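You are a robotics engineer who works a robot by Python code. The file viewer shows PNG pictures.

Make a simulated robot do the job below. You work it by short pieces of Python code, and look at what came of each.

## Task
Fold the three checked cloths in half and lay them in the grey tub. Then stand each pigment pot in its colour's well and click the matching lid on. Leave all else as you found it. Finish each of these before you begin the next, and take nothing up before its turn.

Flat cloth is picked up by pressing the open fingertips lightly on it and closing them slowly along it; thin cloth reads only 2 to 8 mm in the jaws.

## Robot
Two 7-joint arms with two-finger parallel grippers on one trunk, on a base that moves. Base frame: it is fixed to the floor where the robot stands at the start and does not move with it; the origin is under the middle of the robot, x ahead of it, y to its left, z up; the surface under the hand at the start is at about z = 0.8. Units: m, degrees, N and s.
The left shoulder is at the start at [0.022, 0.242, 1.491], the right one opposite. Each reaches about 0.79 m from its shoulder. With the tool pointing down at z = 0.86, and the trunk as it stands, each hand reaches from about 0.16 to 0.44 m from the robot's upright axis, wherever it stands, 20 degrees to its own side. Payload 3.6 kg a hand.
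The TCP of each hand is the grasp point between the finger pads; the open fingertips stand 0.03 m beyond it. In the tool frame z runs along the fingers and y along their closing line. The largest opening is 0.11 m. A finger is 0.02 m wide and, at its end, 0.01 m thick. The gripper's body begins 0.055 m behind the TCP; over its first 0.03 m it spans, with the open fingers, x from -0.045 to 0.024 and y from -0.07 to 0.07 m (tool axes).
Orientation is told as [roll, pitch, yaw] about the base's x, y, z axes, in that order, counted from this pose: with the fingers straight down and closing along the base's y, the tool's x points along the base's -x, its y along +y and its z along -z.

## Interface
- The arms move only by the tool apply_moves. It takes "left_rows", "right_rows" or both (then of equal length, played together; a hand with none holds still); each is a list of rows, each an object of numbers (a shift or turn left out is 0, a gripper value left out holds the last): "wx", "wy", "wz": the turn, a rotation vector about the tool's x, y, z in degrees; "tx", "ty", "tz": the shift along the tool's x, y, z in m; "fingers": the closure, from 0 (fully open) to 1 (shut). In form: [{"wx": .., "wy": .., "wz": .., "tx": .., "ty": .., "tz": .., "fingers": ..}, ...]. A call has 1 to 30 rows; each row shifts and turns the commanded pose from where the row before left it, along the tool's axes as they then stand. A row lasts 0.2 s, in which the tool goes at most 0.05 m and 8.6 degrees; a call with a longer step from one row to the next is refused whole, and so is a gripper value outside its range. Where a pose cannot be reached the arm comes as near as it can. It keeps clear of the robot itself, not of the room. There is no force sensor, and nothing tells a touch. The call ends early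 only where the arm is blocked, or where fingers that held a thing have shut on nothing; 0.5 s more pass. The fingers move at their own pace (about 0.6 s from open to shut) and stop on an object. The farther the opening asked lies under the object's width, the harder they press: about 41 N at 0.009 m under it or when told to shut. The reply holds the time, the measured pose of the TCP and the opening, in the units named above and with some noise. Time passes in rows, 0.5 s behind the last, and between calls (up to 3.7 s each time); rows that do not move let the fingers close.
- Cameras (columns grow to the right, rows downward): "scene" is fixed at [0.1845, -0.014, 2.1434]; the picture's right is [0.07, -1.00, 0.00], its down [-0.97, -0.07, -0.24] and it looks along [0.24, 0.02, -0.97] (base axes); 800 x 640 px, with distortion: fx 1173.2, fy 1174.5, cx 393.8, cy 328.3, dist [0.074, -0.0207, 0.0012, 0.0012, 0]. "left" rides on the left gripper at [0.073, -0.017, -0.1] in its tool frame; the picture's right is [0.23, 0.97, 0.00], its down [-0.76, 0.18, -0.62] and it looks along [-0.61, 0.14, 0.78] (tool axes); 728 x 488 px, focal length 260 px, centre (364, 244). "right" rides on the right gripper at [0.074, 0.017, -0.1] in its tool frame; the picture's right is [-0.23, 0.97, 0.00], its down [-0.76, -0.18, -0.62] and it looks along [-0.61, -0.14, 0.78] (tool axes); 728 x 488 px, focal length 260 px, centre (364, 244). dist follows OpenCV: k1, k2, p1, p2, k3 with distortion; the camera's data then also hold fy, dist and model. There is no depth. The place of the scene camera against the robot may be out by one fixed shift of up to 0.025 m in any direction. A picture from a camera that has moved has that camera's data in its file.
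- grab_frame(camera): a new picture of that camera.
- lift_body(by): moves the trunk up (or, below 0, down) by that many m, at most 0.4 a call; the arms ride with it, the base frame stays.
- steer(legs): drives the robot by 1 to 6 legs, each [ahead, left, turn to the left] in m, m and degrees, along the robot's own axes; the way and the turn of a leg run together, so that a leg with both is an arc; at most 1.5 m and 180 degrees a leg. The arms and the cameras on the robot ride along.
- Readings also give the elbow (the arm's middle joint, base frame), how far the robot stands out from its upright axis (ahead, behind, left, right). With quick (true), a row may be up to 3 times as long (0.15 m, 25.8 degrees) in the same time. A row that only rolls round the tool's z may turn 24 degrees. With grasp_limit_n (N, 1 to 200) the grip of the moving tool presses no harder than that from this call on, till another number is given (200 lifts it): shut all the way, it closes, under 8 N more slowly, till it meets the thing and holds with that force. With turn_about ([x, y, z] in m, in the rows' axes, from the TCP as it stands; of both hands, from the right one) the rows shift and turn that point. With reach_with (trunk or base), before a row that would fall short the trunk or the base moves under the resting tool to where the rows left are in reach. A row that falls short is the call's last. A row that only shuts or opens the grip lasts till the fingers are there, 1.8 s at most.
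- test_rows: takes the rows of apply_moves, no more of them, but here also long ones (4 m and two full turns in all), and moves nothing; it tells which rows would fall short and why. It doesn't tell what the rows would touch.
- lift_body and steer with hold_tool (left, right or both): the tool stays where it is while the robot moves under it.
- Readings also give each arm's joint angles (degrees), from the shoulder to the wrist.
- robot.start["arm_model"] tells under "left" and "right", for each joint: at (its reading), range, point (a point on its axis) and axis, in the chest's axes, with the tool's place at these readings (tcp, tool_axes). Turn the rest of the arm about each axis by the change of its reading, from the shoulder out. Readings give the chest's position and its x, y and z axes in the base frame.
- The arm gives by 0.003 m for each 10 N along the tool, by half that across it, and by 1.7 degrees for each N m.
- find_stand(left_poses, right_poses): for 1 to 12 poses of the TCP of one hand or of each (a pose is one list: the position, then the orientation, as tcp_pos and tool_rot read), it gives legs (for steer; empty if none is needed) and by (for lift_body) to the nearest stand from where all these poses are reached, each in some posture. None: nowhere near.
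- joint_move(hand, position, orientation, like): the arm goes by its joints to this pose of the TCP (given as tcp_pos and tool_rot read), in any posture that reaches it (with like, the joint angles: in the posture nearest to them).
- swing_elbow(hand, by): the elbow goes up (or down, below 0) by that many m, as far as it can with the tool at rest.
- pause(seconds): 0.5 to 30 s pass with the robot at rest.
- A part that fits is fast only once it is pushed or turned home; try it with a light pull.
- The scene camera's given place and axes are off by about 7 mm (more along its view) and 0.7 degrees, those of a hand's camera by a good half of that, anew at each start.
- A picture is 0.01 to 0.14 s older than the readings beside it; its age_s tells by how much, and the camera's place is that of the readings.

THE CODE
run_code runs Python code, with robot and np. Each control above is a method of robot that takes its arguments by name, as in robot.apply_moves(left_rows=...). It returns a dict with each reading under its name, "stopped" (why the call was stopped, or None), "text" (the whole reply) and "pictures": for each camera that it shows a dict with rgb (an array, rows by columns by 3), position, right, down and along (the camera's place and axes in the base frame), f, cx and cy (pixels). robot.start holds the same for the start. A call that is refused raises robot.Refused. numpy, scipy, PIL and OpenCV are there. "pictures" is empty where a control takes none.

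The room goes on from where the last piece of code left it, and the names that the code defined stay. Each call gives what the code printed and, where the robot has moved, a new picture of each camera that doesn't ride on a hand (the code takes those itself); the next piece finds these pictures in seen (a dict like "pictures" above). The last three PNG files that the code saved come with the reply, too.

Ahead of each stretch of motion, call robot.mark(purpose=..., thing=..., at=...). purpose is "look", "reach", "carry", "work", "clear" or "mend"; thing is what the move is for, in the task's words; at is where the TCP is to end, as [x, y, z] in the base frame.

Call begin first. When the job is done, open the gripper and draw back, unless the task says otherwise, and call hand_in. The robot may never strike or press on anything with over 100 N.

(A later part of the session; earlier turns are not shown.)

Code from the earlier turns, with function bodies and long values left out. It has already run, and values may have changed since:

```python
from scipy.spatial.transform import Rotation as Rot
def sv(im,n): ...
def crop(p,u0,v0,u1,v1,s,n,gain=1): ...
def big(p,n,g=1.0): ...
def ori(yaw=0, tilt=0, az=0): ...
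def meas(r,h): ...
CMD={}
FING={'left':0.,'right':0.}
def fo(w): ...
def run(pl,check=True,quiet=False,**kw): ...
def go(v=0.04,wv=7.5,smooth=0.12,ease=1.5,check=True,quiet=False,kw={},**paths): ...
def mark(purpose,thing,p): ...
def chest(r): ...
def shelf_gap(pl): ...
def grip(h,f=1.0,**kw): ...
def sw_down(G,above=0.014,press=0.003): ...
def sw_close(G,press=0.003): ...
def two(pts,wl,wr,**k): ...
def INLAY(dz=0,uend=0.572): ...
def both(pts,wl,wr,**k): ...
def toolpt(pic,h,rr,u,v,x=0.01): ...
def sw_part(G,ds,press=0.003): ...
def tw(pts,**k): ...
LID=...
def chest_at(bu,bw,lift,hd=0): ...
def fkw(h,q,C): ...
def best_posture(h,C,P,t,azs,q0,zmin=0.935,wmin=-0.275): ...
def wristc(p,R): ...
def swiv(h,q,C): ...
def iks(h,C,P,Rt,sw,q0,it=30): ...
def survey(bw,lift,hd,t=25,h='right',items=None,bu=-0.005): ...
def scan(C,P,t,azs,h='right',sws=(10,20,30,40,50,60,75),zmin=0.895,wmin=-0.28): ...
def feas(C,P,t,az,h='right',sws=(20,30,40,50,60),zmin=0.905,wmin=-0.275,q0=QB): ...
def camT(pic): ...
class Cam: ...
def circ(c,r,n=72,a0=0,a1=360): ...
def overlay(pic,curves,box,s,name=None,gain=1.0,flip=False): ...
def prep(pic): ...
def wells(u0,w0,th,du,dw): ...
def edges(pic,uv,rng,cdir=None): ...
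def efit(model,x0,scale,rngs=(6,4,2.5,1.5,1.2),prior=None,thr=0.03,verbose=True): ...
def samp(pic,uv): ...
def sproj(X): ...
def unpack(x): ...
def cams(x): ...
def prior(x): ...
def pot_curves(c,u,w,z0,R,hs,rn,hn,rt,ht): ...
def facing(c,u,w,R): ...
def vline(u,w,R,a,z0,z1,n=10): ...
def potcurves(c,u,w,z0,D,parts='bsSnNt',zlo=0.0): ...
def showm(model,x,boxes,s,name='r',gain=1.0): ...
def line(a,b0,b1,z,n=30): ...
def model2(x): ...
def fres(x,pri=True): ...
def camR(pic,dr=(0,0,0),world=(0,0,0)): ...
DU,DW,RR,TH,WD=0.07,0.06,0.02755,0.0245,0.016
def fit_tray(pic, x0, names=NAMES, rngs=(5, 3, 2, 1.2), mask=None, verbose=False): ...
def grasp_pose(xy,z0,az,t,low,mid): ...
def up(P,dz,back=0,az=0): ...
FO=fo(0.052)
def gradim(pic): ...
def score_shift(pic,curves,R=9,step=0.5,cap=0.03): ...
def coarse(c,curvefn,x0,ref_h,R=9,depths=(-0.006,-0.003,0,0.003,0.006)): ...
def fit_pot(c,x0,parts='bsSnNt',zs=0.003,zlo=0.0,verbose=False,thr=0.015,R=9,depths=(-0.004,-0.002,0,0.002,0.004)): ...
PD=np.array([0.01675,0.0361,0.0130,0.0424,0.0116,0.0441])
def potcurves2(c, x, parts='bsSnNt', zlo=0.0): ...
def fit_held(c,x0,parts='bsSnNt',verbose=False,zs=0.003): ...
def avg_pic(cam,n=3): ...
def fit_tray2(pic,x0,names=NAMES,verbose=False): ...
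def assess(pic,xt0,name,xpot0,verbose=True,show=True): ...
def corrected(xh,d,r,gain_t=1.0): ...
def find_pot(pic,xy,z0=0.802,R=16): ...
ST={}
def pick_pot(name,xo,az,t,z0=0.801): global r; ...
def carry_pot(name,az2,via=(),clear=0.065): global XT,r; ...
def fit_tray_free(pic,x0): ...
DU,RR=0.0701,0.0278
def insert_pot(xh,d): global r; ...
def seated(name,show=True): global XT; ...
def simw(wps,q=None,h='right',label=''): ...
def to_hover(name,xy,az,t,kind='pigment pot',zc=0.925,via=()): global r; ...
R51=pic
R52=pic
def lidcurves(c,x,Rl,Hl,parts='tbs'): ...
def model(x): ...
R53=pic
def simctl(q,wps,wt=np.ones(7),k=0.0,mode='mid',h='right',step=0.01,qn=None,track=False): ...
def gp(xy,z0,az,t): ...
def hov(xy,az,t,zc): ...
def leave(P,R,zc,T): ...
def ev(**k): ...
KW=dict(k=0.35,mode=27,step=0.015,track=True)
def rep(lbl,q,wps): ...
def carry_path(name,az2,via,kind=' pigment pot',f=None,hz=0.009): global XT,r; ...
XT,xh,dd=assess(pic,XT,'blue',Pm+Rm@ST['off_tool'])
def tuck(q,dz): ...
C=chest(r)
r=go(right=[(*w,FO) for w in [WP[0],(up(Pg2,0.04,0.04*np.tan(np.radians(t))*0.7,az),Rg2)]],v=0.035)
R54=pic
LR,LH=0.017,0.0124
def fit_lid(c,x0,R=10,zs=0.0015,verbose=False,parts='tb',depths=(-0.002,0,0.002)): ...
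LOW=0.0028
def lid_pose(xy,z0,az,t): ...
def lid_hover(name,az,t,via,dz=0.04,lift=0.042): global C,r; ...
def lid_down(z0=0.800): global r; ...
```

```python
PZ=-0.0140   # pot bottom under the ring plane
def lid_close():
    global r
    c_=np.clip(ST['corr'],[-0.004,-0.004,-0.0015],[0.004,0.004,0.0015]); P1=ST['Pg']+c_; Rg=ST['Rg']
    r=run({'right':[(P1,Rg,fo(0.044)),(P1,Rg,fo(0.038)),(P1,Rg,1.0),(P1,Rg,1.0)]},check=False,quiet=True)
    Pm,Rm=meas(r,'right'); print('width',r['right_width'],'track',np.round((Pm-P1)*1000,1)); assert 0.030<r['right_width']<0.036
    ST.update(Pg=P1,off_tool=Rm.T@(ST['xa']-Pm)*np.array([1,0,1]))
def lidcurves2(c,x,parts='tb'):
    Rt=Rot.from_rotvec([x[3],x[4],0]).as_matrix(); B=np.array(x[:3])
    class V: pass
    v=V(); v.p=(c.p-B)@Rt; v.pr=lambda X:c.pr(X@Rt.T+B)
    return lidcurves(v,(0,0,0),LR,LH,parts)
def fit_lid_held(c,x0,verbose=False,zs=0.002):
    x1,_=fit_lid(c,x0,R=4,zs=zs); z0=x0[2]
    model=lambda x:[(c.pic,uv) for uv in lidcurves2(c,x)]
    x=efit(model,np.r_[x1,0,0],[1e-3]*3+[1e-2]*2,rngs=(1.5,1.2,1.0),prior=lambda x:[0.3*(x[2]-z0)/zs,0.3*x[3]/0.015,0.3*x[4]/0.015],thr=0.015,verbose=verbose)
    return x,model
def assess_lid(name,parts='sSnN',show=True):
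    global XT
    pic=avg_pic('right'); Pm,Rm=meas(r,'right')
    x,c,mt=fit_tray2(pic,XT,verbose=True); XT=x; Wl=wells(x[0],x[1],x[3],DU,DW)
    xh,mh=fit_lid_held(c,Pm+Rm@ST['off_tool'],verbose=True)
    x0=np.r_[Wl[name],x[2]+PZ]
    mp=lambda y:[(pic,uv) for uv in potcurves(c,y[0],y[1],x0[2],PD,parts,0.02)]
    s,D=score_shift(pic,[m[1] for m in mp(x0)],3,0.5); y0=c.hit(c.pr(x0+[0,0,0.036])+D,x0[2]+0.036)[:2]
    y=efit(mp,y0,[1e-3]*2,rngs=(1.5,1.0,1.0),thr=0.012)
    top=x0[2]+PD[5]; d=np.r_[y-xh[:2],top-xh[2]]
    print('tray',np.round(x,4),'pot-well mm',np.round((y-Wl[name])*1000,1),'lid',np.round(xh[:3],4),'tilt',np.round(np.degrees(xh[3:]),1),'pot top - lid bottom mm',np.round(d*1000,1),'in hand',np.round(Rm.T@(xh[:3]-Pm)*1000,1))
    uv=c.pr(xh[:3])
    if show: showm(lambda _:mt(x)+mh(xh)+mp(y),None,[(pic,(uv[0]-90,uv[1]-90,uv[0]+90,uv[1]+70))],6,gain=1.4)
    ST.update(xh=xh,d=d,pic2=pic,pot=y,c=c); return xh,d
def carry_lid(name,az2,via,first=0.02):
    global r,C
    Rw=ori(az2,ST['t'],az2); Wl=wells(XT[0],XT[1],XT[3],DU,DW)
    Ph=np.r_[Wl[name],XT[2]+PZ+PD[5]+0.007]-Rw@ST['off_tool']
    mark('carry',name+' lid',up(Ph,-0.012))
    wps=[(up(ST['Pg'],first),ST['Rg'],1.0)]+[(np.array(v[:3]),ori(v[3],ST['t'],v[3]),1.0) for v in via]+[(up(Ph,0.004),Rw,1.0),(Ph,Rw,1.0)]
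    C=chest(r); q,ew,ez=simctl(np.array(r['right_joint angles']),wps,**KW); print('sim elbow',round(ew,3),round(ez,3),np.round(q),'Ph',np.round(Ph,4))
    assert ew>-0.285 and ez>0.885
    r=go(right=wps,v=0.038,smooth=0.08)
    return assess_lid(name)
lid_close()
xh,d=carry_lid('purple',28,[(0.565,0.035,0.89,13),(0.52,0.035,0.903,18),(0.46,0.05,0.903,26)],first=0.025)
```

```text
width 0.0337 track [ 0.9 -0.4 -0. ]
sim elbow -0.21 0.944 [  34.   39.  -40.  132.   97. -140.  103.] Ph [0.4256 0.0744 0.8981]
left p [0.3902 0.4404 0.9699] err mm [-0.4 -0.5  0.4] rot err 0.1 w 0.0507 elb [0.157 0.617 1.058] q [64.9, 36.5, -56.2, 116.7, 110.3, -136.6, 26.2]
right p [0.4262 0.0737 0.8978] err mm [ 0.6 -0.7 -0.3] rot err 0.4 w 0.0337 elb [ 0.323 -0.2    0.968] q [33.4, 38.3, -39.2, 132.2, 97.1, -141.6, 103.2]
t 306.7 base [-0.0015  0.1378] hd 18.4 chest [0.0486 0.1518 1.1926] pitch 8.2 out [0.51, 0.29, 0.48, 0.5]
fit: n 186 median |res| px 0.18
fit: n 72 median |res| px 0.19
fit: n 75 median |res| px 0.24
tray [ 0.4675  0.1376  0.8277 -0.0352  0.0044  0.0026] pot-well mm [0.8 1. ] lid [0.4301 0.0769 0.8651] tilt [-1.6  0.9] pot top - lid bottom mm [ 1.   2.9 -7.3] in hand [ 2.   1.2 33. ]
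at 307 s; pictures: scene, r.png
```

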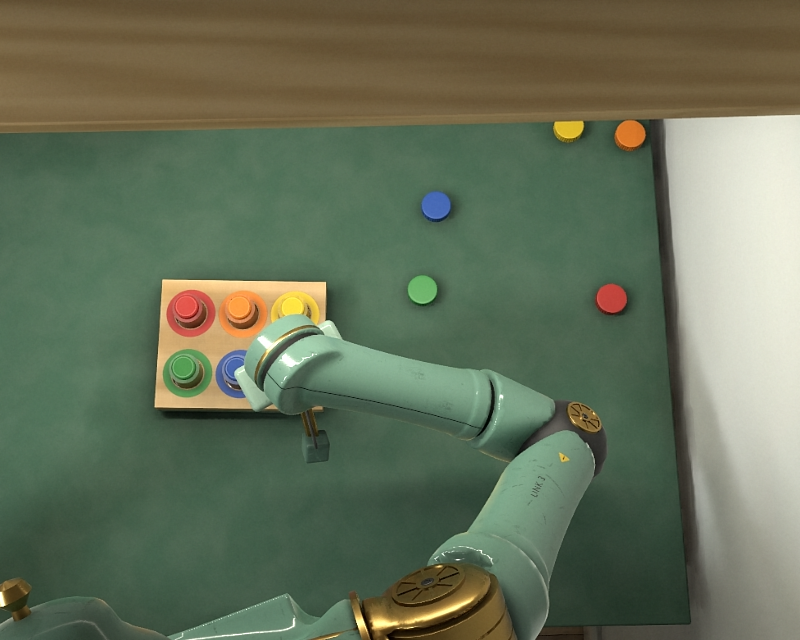

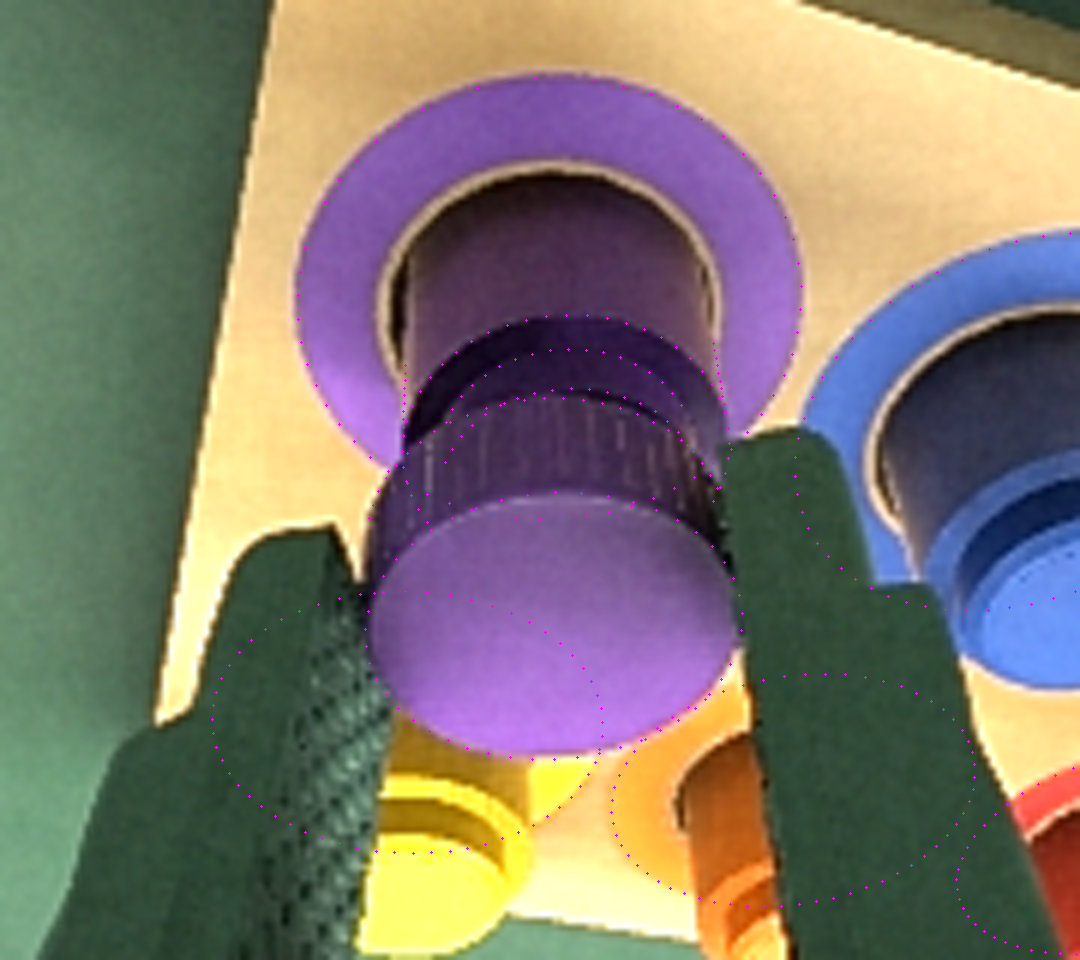

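```python
print(np.round(ST['off_tool']*1000,1))
def lid_start(xh,d,depth=0.004):
    global r
    xh=xh.copy(); d=d.copy()
    if np.degrees(np.hypot(xh[3],xh[4]))<2.5:
        d[:2]-=0.6*LH*np.array([xh[4],-xh[3]]); xh[3:]=0
    P0,R0_=corrected(xh,d,r); ST.update(P0=P0,R0=R0_)
    r=go(right=[(up(P0,0.003),R0_,1.0),(up(P0,-depth),R0_,1.0)],v=0.005,ease=0.7,smooth=0.05,check=False,quiet=True)
    return lagp('half on')
def lagp(lbl):
    Pm,Rm=meas(r,'right'); lag=(Pm-CMD['right'][0])*1000; dep=(ST['P0'][2]-Pm[2])*1000
    print(f'{lbl}: lag mm {np.round(lag,1)} depth {dep:.1f} rot err {np.degrees(Rot.from_matrix(Rm.T@CMD["right"][1]).magnitude()):.1f} width {r["right_width"]}'); return lag,dep
def closeup(name='r',gain=1.5):
    pic=avg_pic('right',2); crop(pic,290,110,430,240,7,name,gain); return pic
lid_start(xh,d); p1=closeup()
```

```text
[ 1.6  0.  34.7]
half on: lag mm [ 0.  -0.5 -0.9] depth 4.9 rot err 0.3 width 0.0337
at 308 s; pictures: scene, r.png
```

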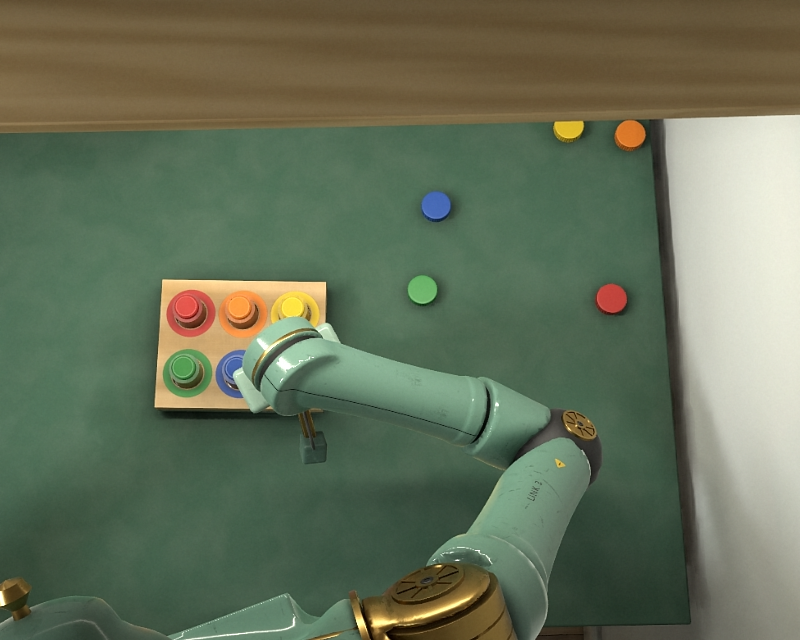

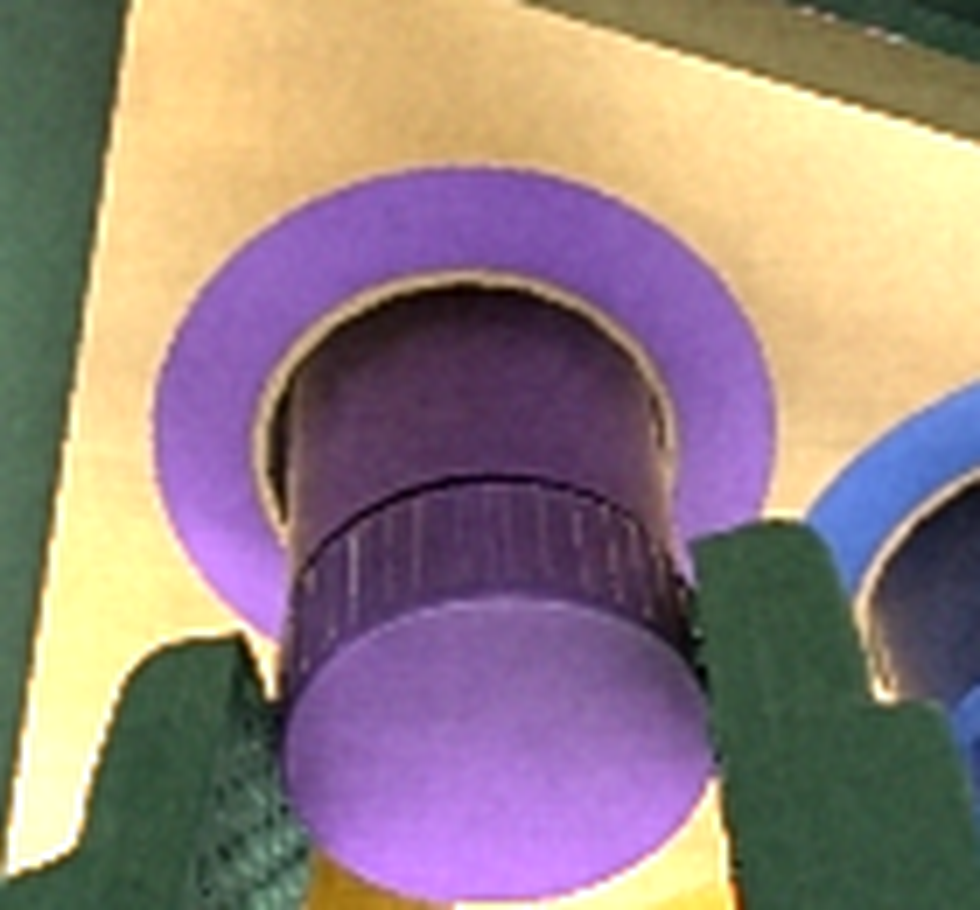

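```python
def press_to(depth,contact=0.007):
    global r
    P0,R0_=ST['P0'],ST['R0']; z=R0_[:,2]; lagz=max(0,depth-contact); F=lagz/(0.0003*z[2]**2+0.00015*(1-z[2]**2))
    h=F*0.00015*abs(z[2])*np.array([z[0],z[1],0])
    r=go(right=[(up(P0,-depth)+h,R0_,1.0)],v=0.004,ease=0.5,check=False,quiet=True); return lagp(f'press {depth*1000:.0f}')
mark('work','purple lid',up(ST['P0'],-0.008))
press_to(0.011); p2=closeup('r')
press_to(0.0165); p3=closeup('r2')
```

```text
press 11: lag mm [-0.8 -1.   4.4] depth 6.6 rot err 0.3 width 0.0337
press 16: lag mm [-1.2 -1.5  9.5] depth 7.0 rot err 0.7 width 0.0337
at 309 s; pictures: scene, r.png, r2.png
```

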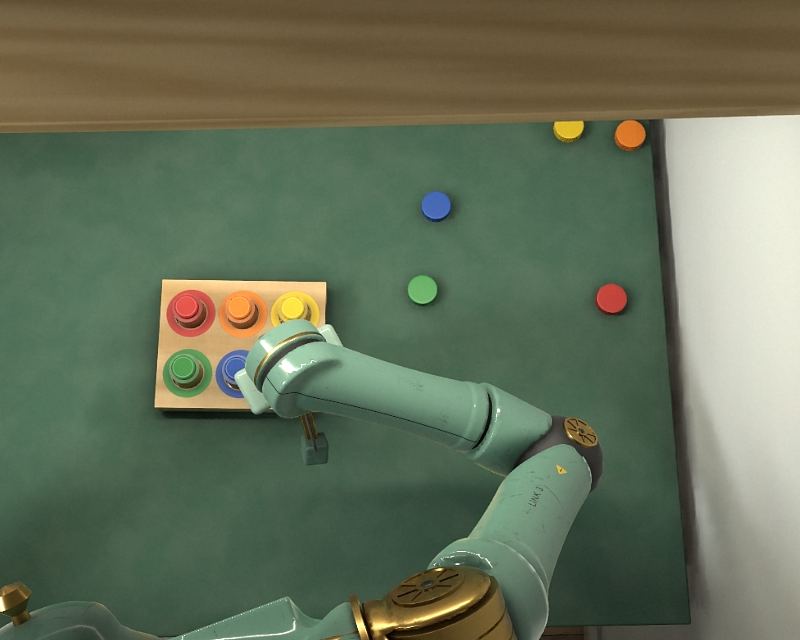

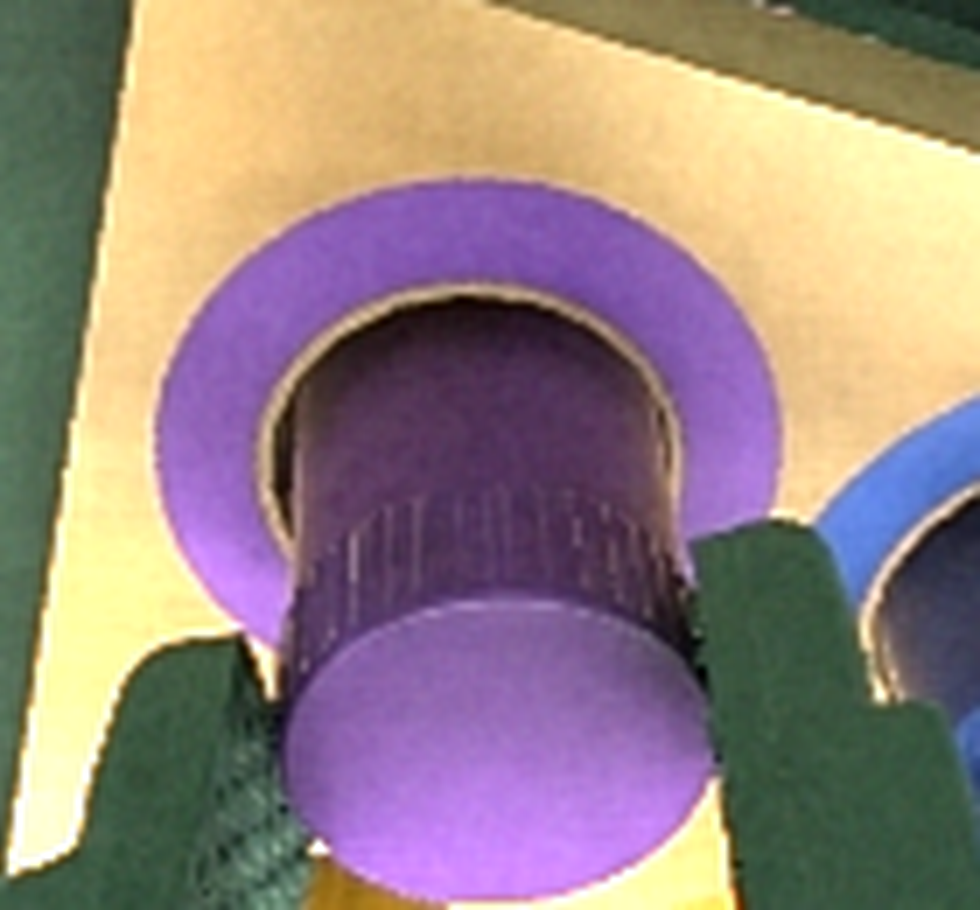

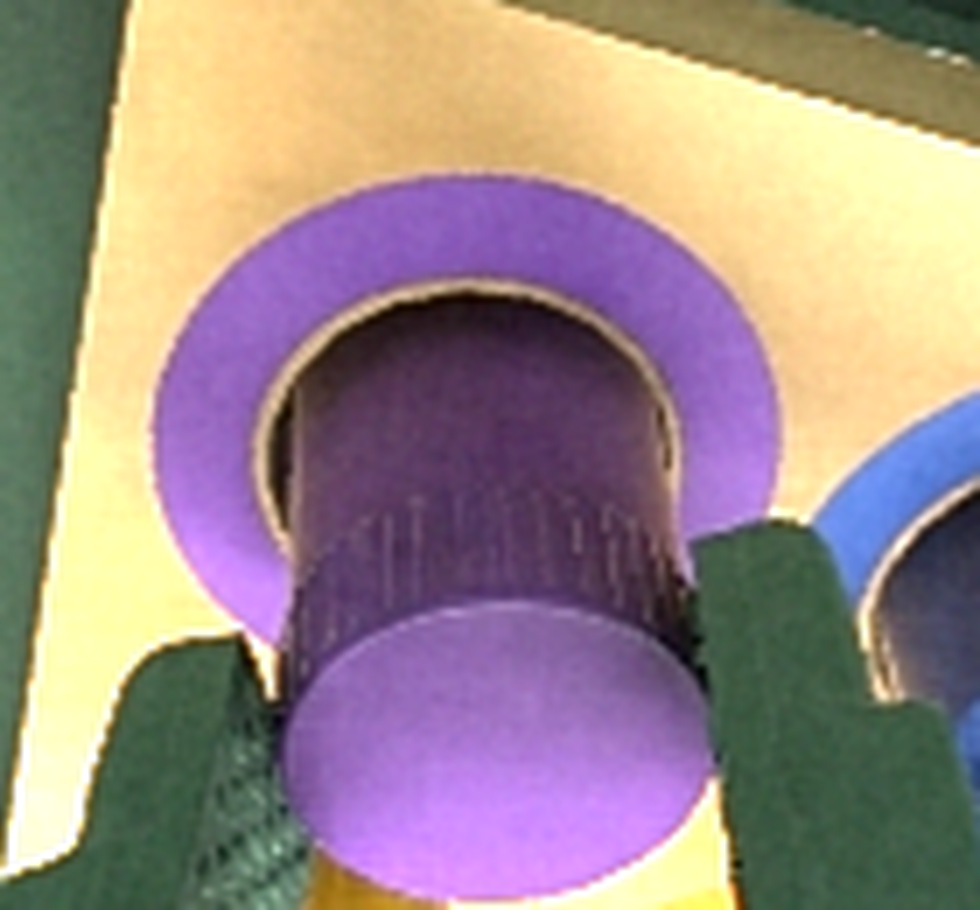

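```python
def pull(h=0.005,seat=0.0067):
    global r
    r=go(right=[(up(ST['P0'],-seat+h),ST['R0'],1.0)],v=0.007,ease=0.5,check=False,quiet=True); return lagp('pull')
pull(); p4=closeup('r')
```

```text
pull: lag mm [ 0.4 -0.5 -1. ] depth 2.7 rot err 0.2 width 0.0337
at 310 s; pictures: scene, r.png
```

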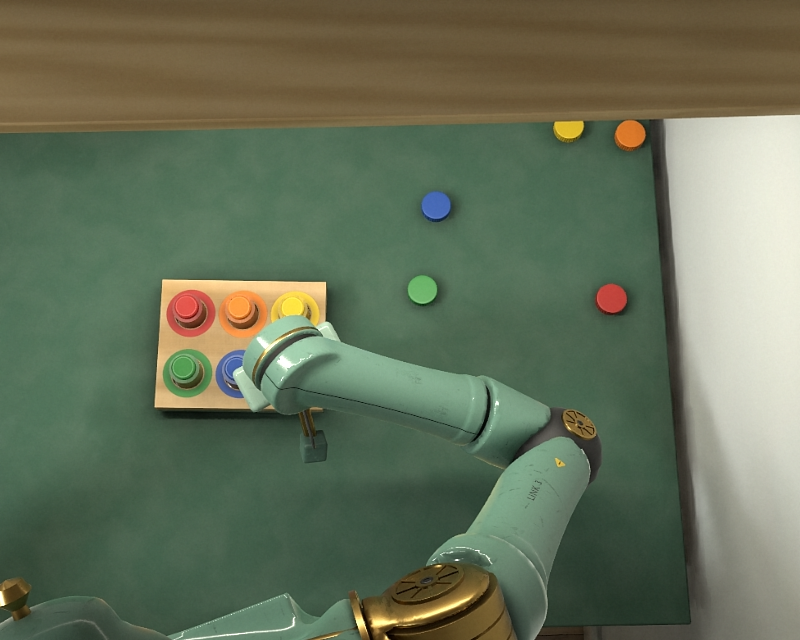

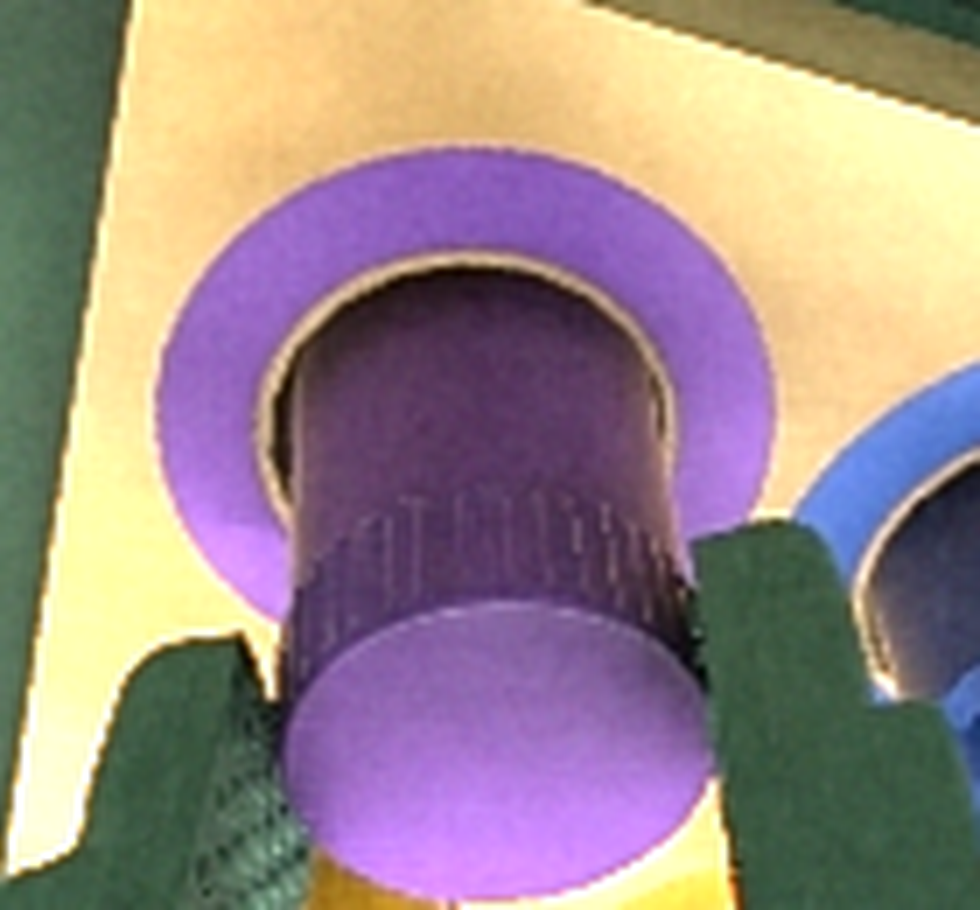

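```python
def lid_release(seat=0.0067):
    global r
    r=go(right=[(up(ST['P0'],-seat-0.0007),ST['R0'],1.0)],v=0.005,ease=0.5,check=False,quiet=True); lagp('set down')
    mark('clear',ST['name']+' lid',up(ST['P0'],0.025))
    r=grip('right',fo(0.048),quiet=True)
lid_release()
C=chest(r); Wl=wells(XT[0],XT[1],XT[3],DU,DW)
def trip(q,name,az,t,az2,via,back,tk=None):
    p,R,_=fkw('right',q,C); Pg,Rg=lid_pose(LID[name],0.80,az,t); Pw,Rw=lid_pose(Wl[name],0.849,az2,t)
    w=[(up(p,0.024),R)]+[(np.array(v[:3]),ori(v[3],v[4],v[3])) for v in via]
    if tk is not None:
        q=rep('  to tuck',q,w[:tk[0]+1]); q=tuck(q,tk[1]); w=w[tk[0]+1:]
    q=rep(name+' lid',q,w+[(up(Pg,0.035),Rg),(Pg,Rg)])
    q=rep('  to pot',q,[(up(Pg,0.02),Rg)]+[(np.array(v[:3]),ori(v[3],t,v[3])) for v in back]+[(up(Pw,0.02),Rw),(Pw,Rw)]); return q
q0=np.array(r['right_joint angles'])
q=trip(q0,'blue',10,15,35,[(0.50,0.02,0.908,25,20),(0.58,-0.05,0.89,15,17)],[(0.58,-0.06,0.885,15),(0.46,0.05,0.915,30)])
q=trip(q,'green',10,15,40,[(0.48,0.05,0.908,25,22),(0.52,-0.02,0.89,15,17)],[(0.51,-0.04,0.885,15),(0.46,0.06,0.915,30)])
q=trip(q,'red',5,18,35,[(0.52,0.12,0.908,25,24),(0.56,0.0,0.89,15,22),(0.55,-0.18,0.875,8,18)],[(0.56,-0.16,0.875,10),(0.55,0.0,0.905,25),(0.52,0.12,0.915,35)])
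q=trip(q,'yellow',-12,25,20,[(0.58,0.10,0.908,25,24),(0.68,-0.08,0.89,5,25)],[(0.68,-0.12,0.875,0),(0.56,0.02,0.905,15)])
q=trip(q,'orange',-56,34,0,[(0.58,0.02,0.908,10,28),(0.67,-0.16,0.89,-25,32)],[(0.68,-0.24,0.87,-45),(0.62,-0.08,0.89,-20),(0.54,0.05,0.915,0)])
```

```text
set down: lag mm [ 0.1 -0.7  1.2] depth 6.2 rot err 0.2 width 0.0337
blue lid: elbow min w -0.237 z 0.966 | end [ 0.314 -0.222  0.974] q4 90 q6 -108 sw 46
  to pot: elbow min w -0.238 z 0.951 | end [ 0.33  -0.152  0.951] q4 126 q6 -136 sw 44
green lid: elbow min w -0.291 z 0.958 | end [ 0.26  -0.283  0.99 ] q4 115 q6 -106 sw 60
  to pot: elbow min w -0.288 z 0.954 | end [ 0.348 -0.1    0.954] q4 117 q6 -135 sw 42
red lid: elbow min w -0.357 z 0.960 | end [ 0.16  -0.349  1.045] q4 104 q6 -82 sw 75
  to pot: elbow min w -0.355 z 0.970 | end [ 0.365 -0.103  0.97 ] q4 107 q6 -123 sw 45
yellow lid: elbow min w -0.257 z 0.975 | end [ 0.347 -0.247  1.03 ] q4 59 q6 -77 sw 56
  to pot: elbow min w -0.255 z 0.971 | end [ 0.317 -0.215  0.971] q4 126 q6 -117 sw 52
orange lid: elbow min w -0.258 z 0.975 | end [ 0.36  -0.23   1.028] q4 53 q6 -85 sw 55
  to pot: elbow min w -0.257 z 0.927 | end [ 0.311 -0.122  0.93 ] q4 121 q6 -135 sw 37
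at 311 s; pictures: scene
```

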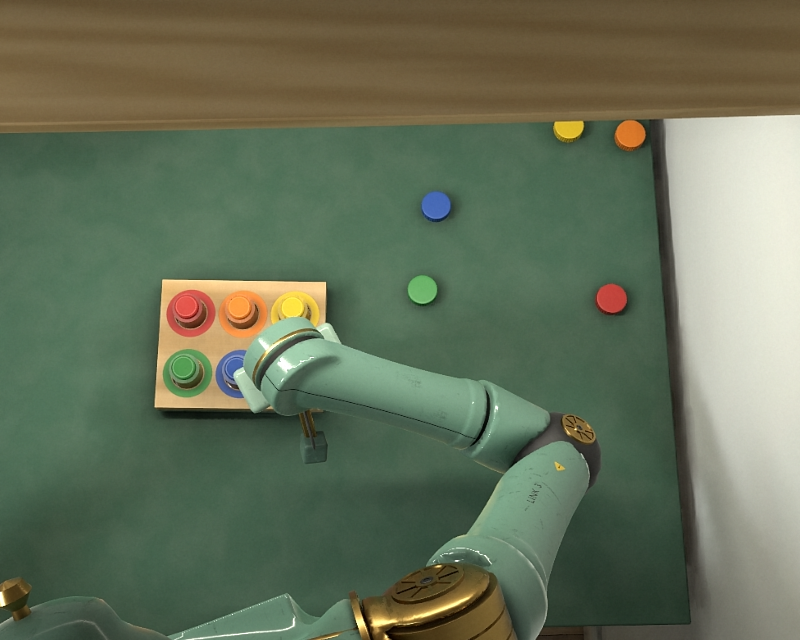

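```python
xl=lid_hover('blue',10,15,[(0.50,0.02,0.908,25,20),(0.58,-0.05,0.892,15,17)],lift=0.024)
assert np.linalg.norm(xl[:2]-LID['blue'])<0.01
lid_down(); assert np.abs(ST['corr']).max()<0.004
lid_close()
xh,d=carry_lid('blue',32,[(0.59,-0.06,0.885,15),(0.52,0.01,0.907,25),(0.46,0.09,0.908,32)])
```

```text
sim elbow -0.237 0.966
left p [0.3906 0.4407 0.9697] err mm [-0.  -0.2  0.2] rot err 0.1 w 0.0507 elb [0.158 0.618 1.058] q [65.1, 36.5, -56.3, 116.7, 110.5, -136.7, 26.3]
right p [ 0.6184 -0.0974  0.8761] err mm [ 0.5 -0.3  0.7] rot err 0.3 w 0.0507 elb [ 0.318 -0.228  0.981] q [30.5, 41.5, -9.6, 95.9, 79.4, -117.4, 58.5]
t 314.4 base [-0.0015  0.1379] hd 18.4 chest [0.0492 0.1518 1.1919] pitch 8.2 out [0.54, 0.29, 0.48, 0.52]
fit: n 74 median |res| px 0.14
blue lid [ 0.631  -0.0939  0.8002]
fit: n 74 median |res| px 0.19
lid at grasp [ 0.6316 -0.0937  0.7985] wanted-measured mm [ 0.3  0.  -2.2] track [0.3 0.2 0.6]
width 0.0337 track [0.  0.2 0.6]
sim elbow -0.226 0.963 [  41.   30.  -48.  127.   92. -140.  103.] Ph [0.4264 0.1351 0.8998]
left p [0.3906 0.4407 0.9698] err mm [-0.  -0.2  0.3] rot err 0.1 w 0.0507 elb [0.157 0.618 1.058] q [64.9, 36.5, -56.2, 116.7, 110.3, -136.6, 26.2]
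right p [0.4258 0.1349 0.8999] err mm [-0.6 -0.2  0.1] rot err 0.3 w 0.0337 elb [ 0.343 -0.152  0.962] q [39.9, 30.3, -47.6, 127.6, 91.5, -140.2, 102.8]
t 319.3 base [-0.0015  0.1379] hd 18.4 chest [0.0484 0.1519 1.1926] pitch 8.2 out [0.51, 0.29, 0.48, 0.46]
fit: n 190 median |res| px 0.20
fit: n 73 median |res| px 0.28
fit: n 80 median |res| px 0.19
tray [ 0.4678  0.1365  0.827  -0.0324 -0.0043  0.0029] pot-well mm [0.4 1. ] lid [0.4307 0.1381 0.8657] tilt [-1.5  0.9] pot top - lid bottom mm [ 2.5  0.6 -8.6] in hand [ 3.4  0.2 34.5]
at 319 s; pictures: scene, r.png
```

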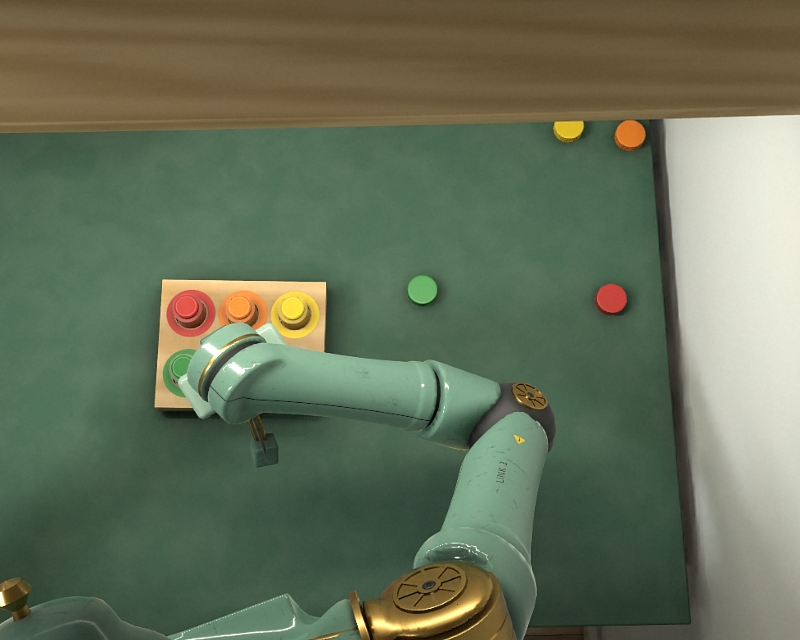

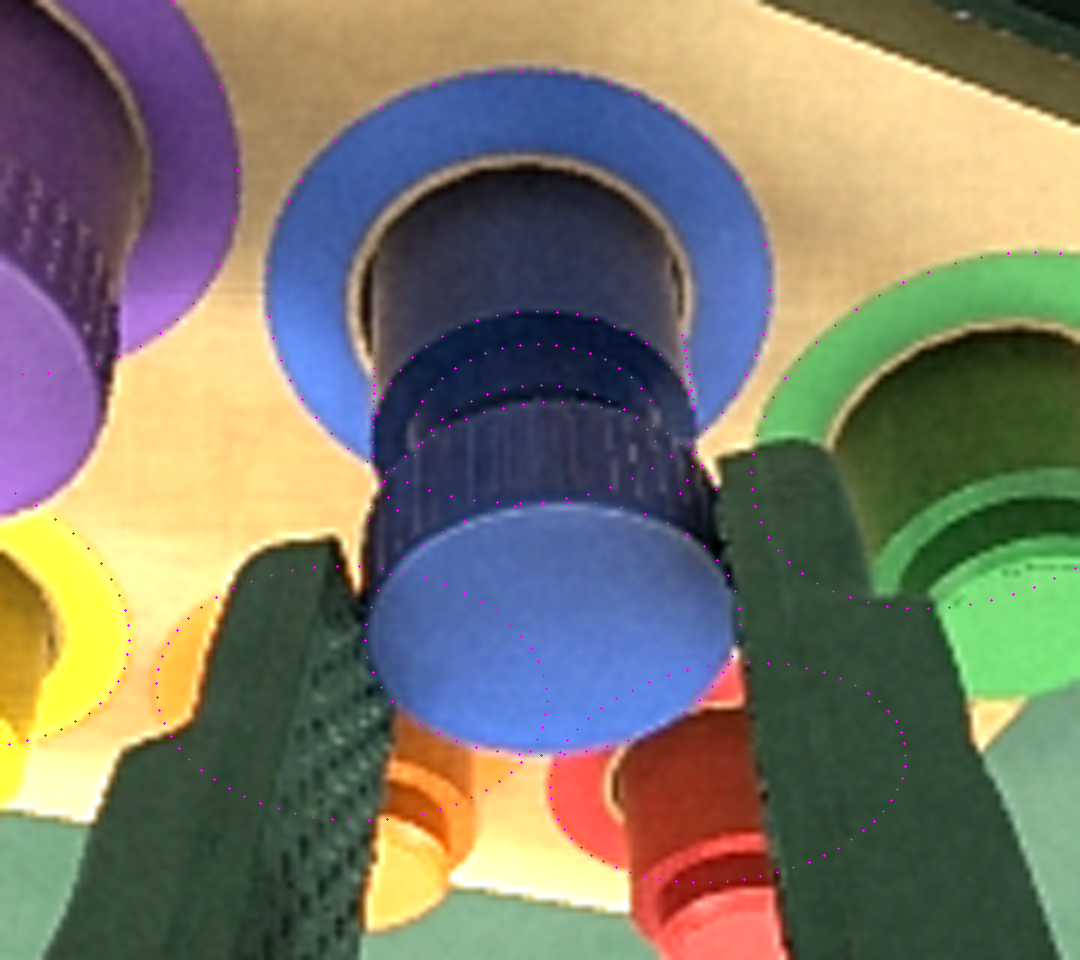

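```python
def lid_on(xh,d,az2):
    global r
    d=d.copy(); d[:2]-=0.0005*np.array([np.cos(np.radians(az2)),np.sin(np.radians(az2))])
    lag,dep=lid_start(xh,d); p1=avg_pic('right',2)
    if lag[2]>2.0: crop(p1,290,110,430,240,7,'r',1.5); print('NOT ON'); return False
    mark('work',ST['name']+' lid',up(ST['P0'],-0.007))
    lag,dep=press_to(0.0165); p2=avg_pic('right',2); ST['seat']=dep/1000-0.0003
    if dep<5: crop(p2,290,110,430,240,7,'r',1.5); print('SHORT'); return False
    pull(0.0055,ST['seat']); p3=avg_pic('right',2)
    sv(np.hstack([overlay(p,[],(305,105,420,240),5,gain=1.5) for p in (p1,p2,p3)]),'r'); return True
lid_on(xh,d,32)
```

```text
half on: lag mm [ 0.4 -0.5  0.1] depth 3.9 rot err 0.2 width 0.0337
press 16: lag mm [-1.9 -0.8  9.6] depth 6.9 rot err 0.9 width 0.0337
pull: lag mm [ 0.  -0.5 -0.4] depth 1.5 rot err 0.2 width 0.0337
at 322 s; pictures: scene, r.png
```

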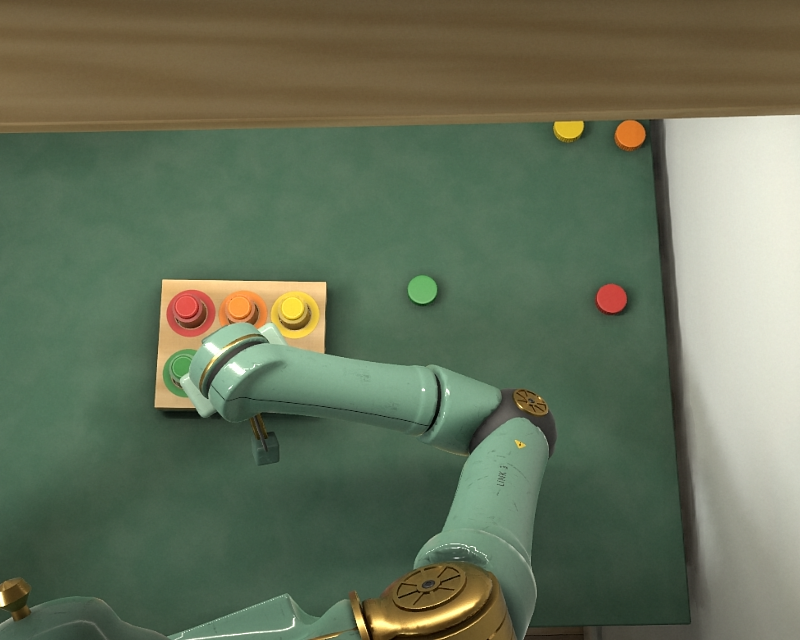

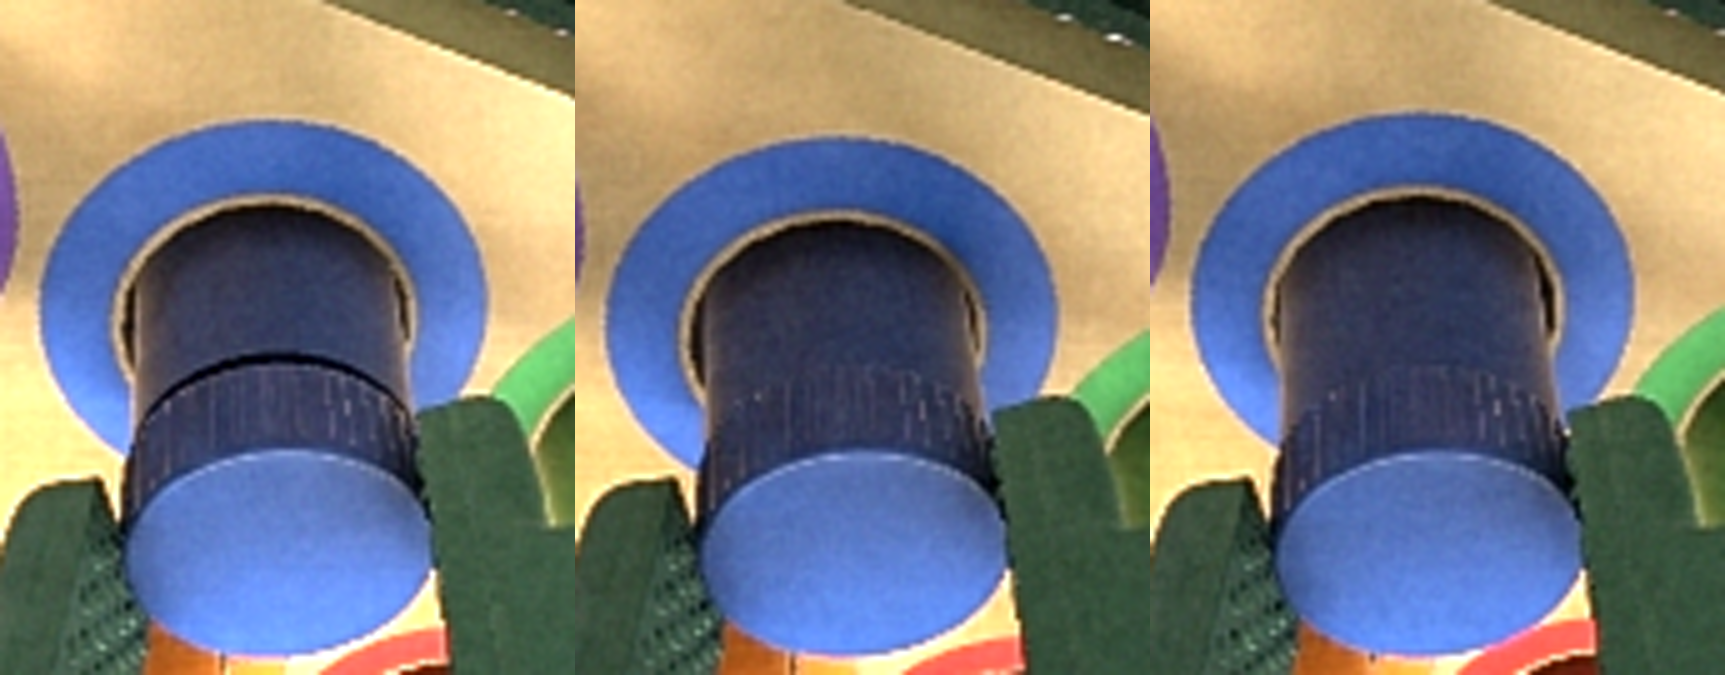

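```python
lid_release(ST['seat'])
xl=lid_hover('yellow',-10,22,[(0.50,0.08,0.91,28,22),(0.60,-0.02,0.905,12,24),(0.69,-0.17,0.885,-4,22)],lift=0.024)
R55=ST['pic']; big(R55,'r2',1.1)
```

```text
set down: lag mm [ 0.2 -0.2  1.3] depth 6.0 rot err 0.2 width 0.0337
sim elbow -0.246 0.958
left p [0.3904 0.4405 0.9698] err mm [-0.2 -0.4  0.3] rot err 0.1 w 0.0507 elb [0.157 0.617 1.058] q [64.9, 36.5, -56.2, 116.7, 110.3, -136.6, 26.2]
right p [ 0.7083 -0.2532  0.8767] err mm [ 0.5 -0.4  1.3] rot err 0.2 w 0.0507 elb [ 0.349 -0.247  1.031] q [41.8, 48.8, -10.6, 63.9, 68.0, -92.1, 42.9]
t 327.1 base [-0.0015  0.1379] hd 18.4 chest [0.0489 0.1517 1.1927] pitch 8.2 out [0.59, 0.29, 0.48, 0.64]
fit: n 73 median |res| px 0.15
yellow lid [ 0.7279 -0.2557  0.7983]
at 327 s; pictures: scene, r.png, r2.png
```

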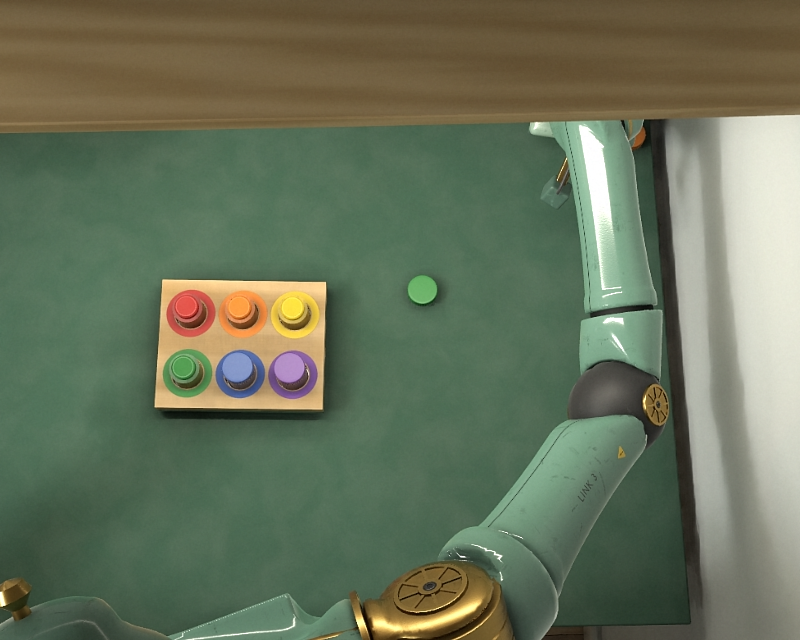

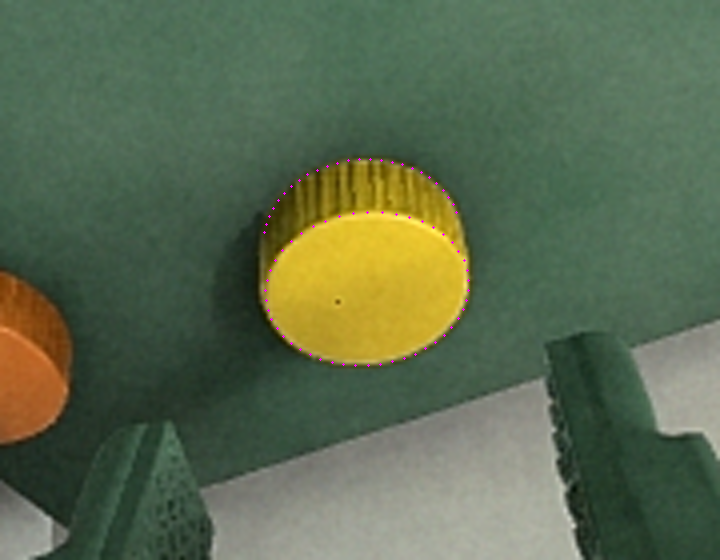

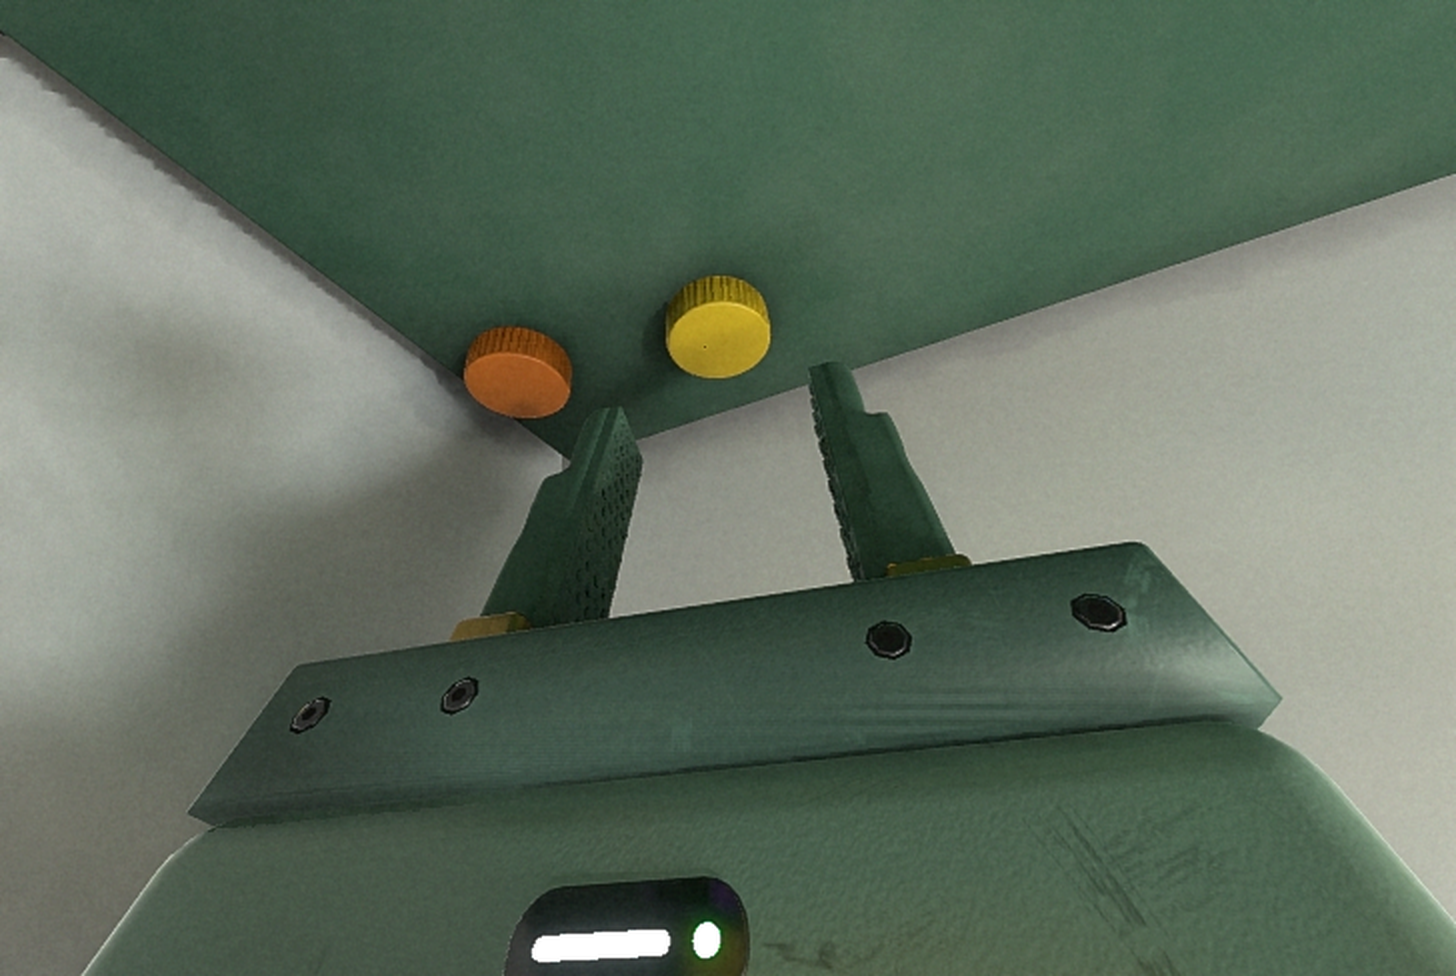

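```python
lid_down(0.7985); R56=ST['pic']; assert np.abs(ST['corr']).max()<0.004
lid_close()
xh,d=carry_lid('yellow',15,[(0.69,-0.19,0.875,-4),(0.60,-0.05,0.90,8),(0.535,0.03,0.907,15)])
big(R56,'r2',1.2)
```

```text
fit: n 73 median |res| px 0.19
lid at grasp [ 0.728  -0.2554  0.7973] wanted-measured mm [-0.9  0.  -2.2] track [0.9 0.2 1. ]
width 0.0337 track [0.4 0.3 0.9]
sim elbow -0.248 0.96 [  32.   36.  -35.  126.   78. -131.   98.] Ph [0.4902 0.0726 0.8991]
left p [0.3904 0.4406 0.9698] err mm [-0.2 -0.3  0.3] rot err 0.1 w 0.0507 elb [0.157 0.617 1.058] q [64.9, 36.5, -56.2, 116.7, 110.3, -136.6, 26.2]
right p [0.4904 0.0728 0.8995] err mm [0.1 0.2 0.4] rot err 0.3 w 0.0337 elb [ 0.318 -0.191  0.958] q [31.9, 35.5, -34.1, 126.0, 77.7, -131.4, 97.7]
t 332.3 base [-0.0015  0.1379] hd 18.4 chest [0.0488 0.1519 1.1928] pitch 8.2 out [0.51, 0.29, 0.48, 0.49]
fit: n 193 median |res| px 0.31
fit: n 76 median |res| px 0.15
fit: n 88 median |res| px 0.17
tray [ 0.4679  0.1362  0.827  -0.0375  0.0014 -0.0035] pot-well mm [1.2 0.8] lid [0.5013 0.0761 0.8654] tilt [-2.3  2.8] pot top - lid bottom mm [ 0.5 -0.4 -8.4] in hand [ 2.3  0.3 35.9]
at 332 s; pictures: scene, r.png, r2.png
```

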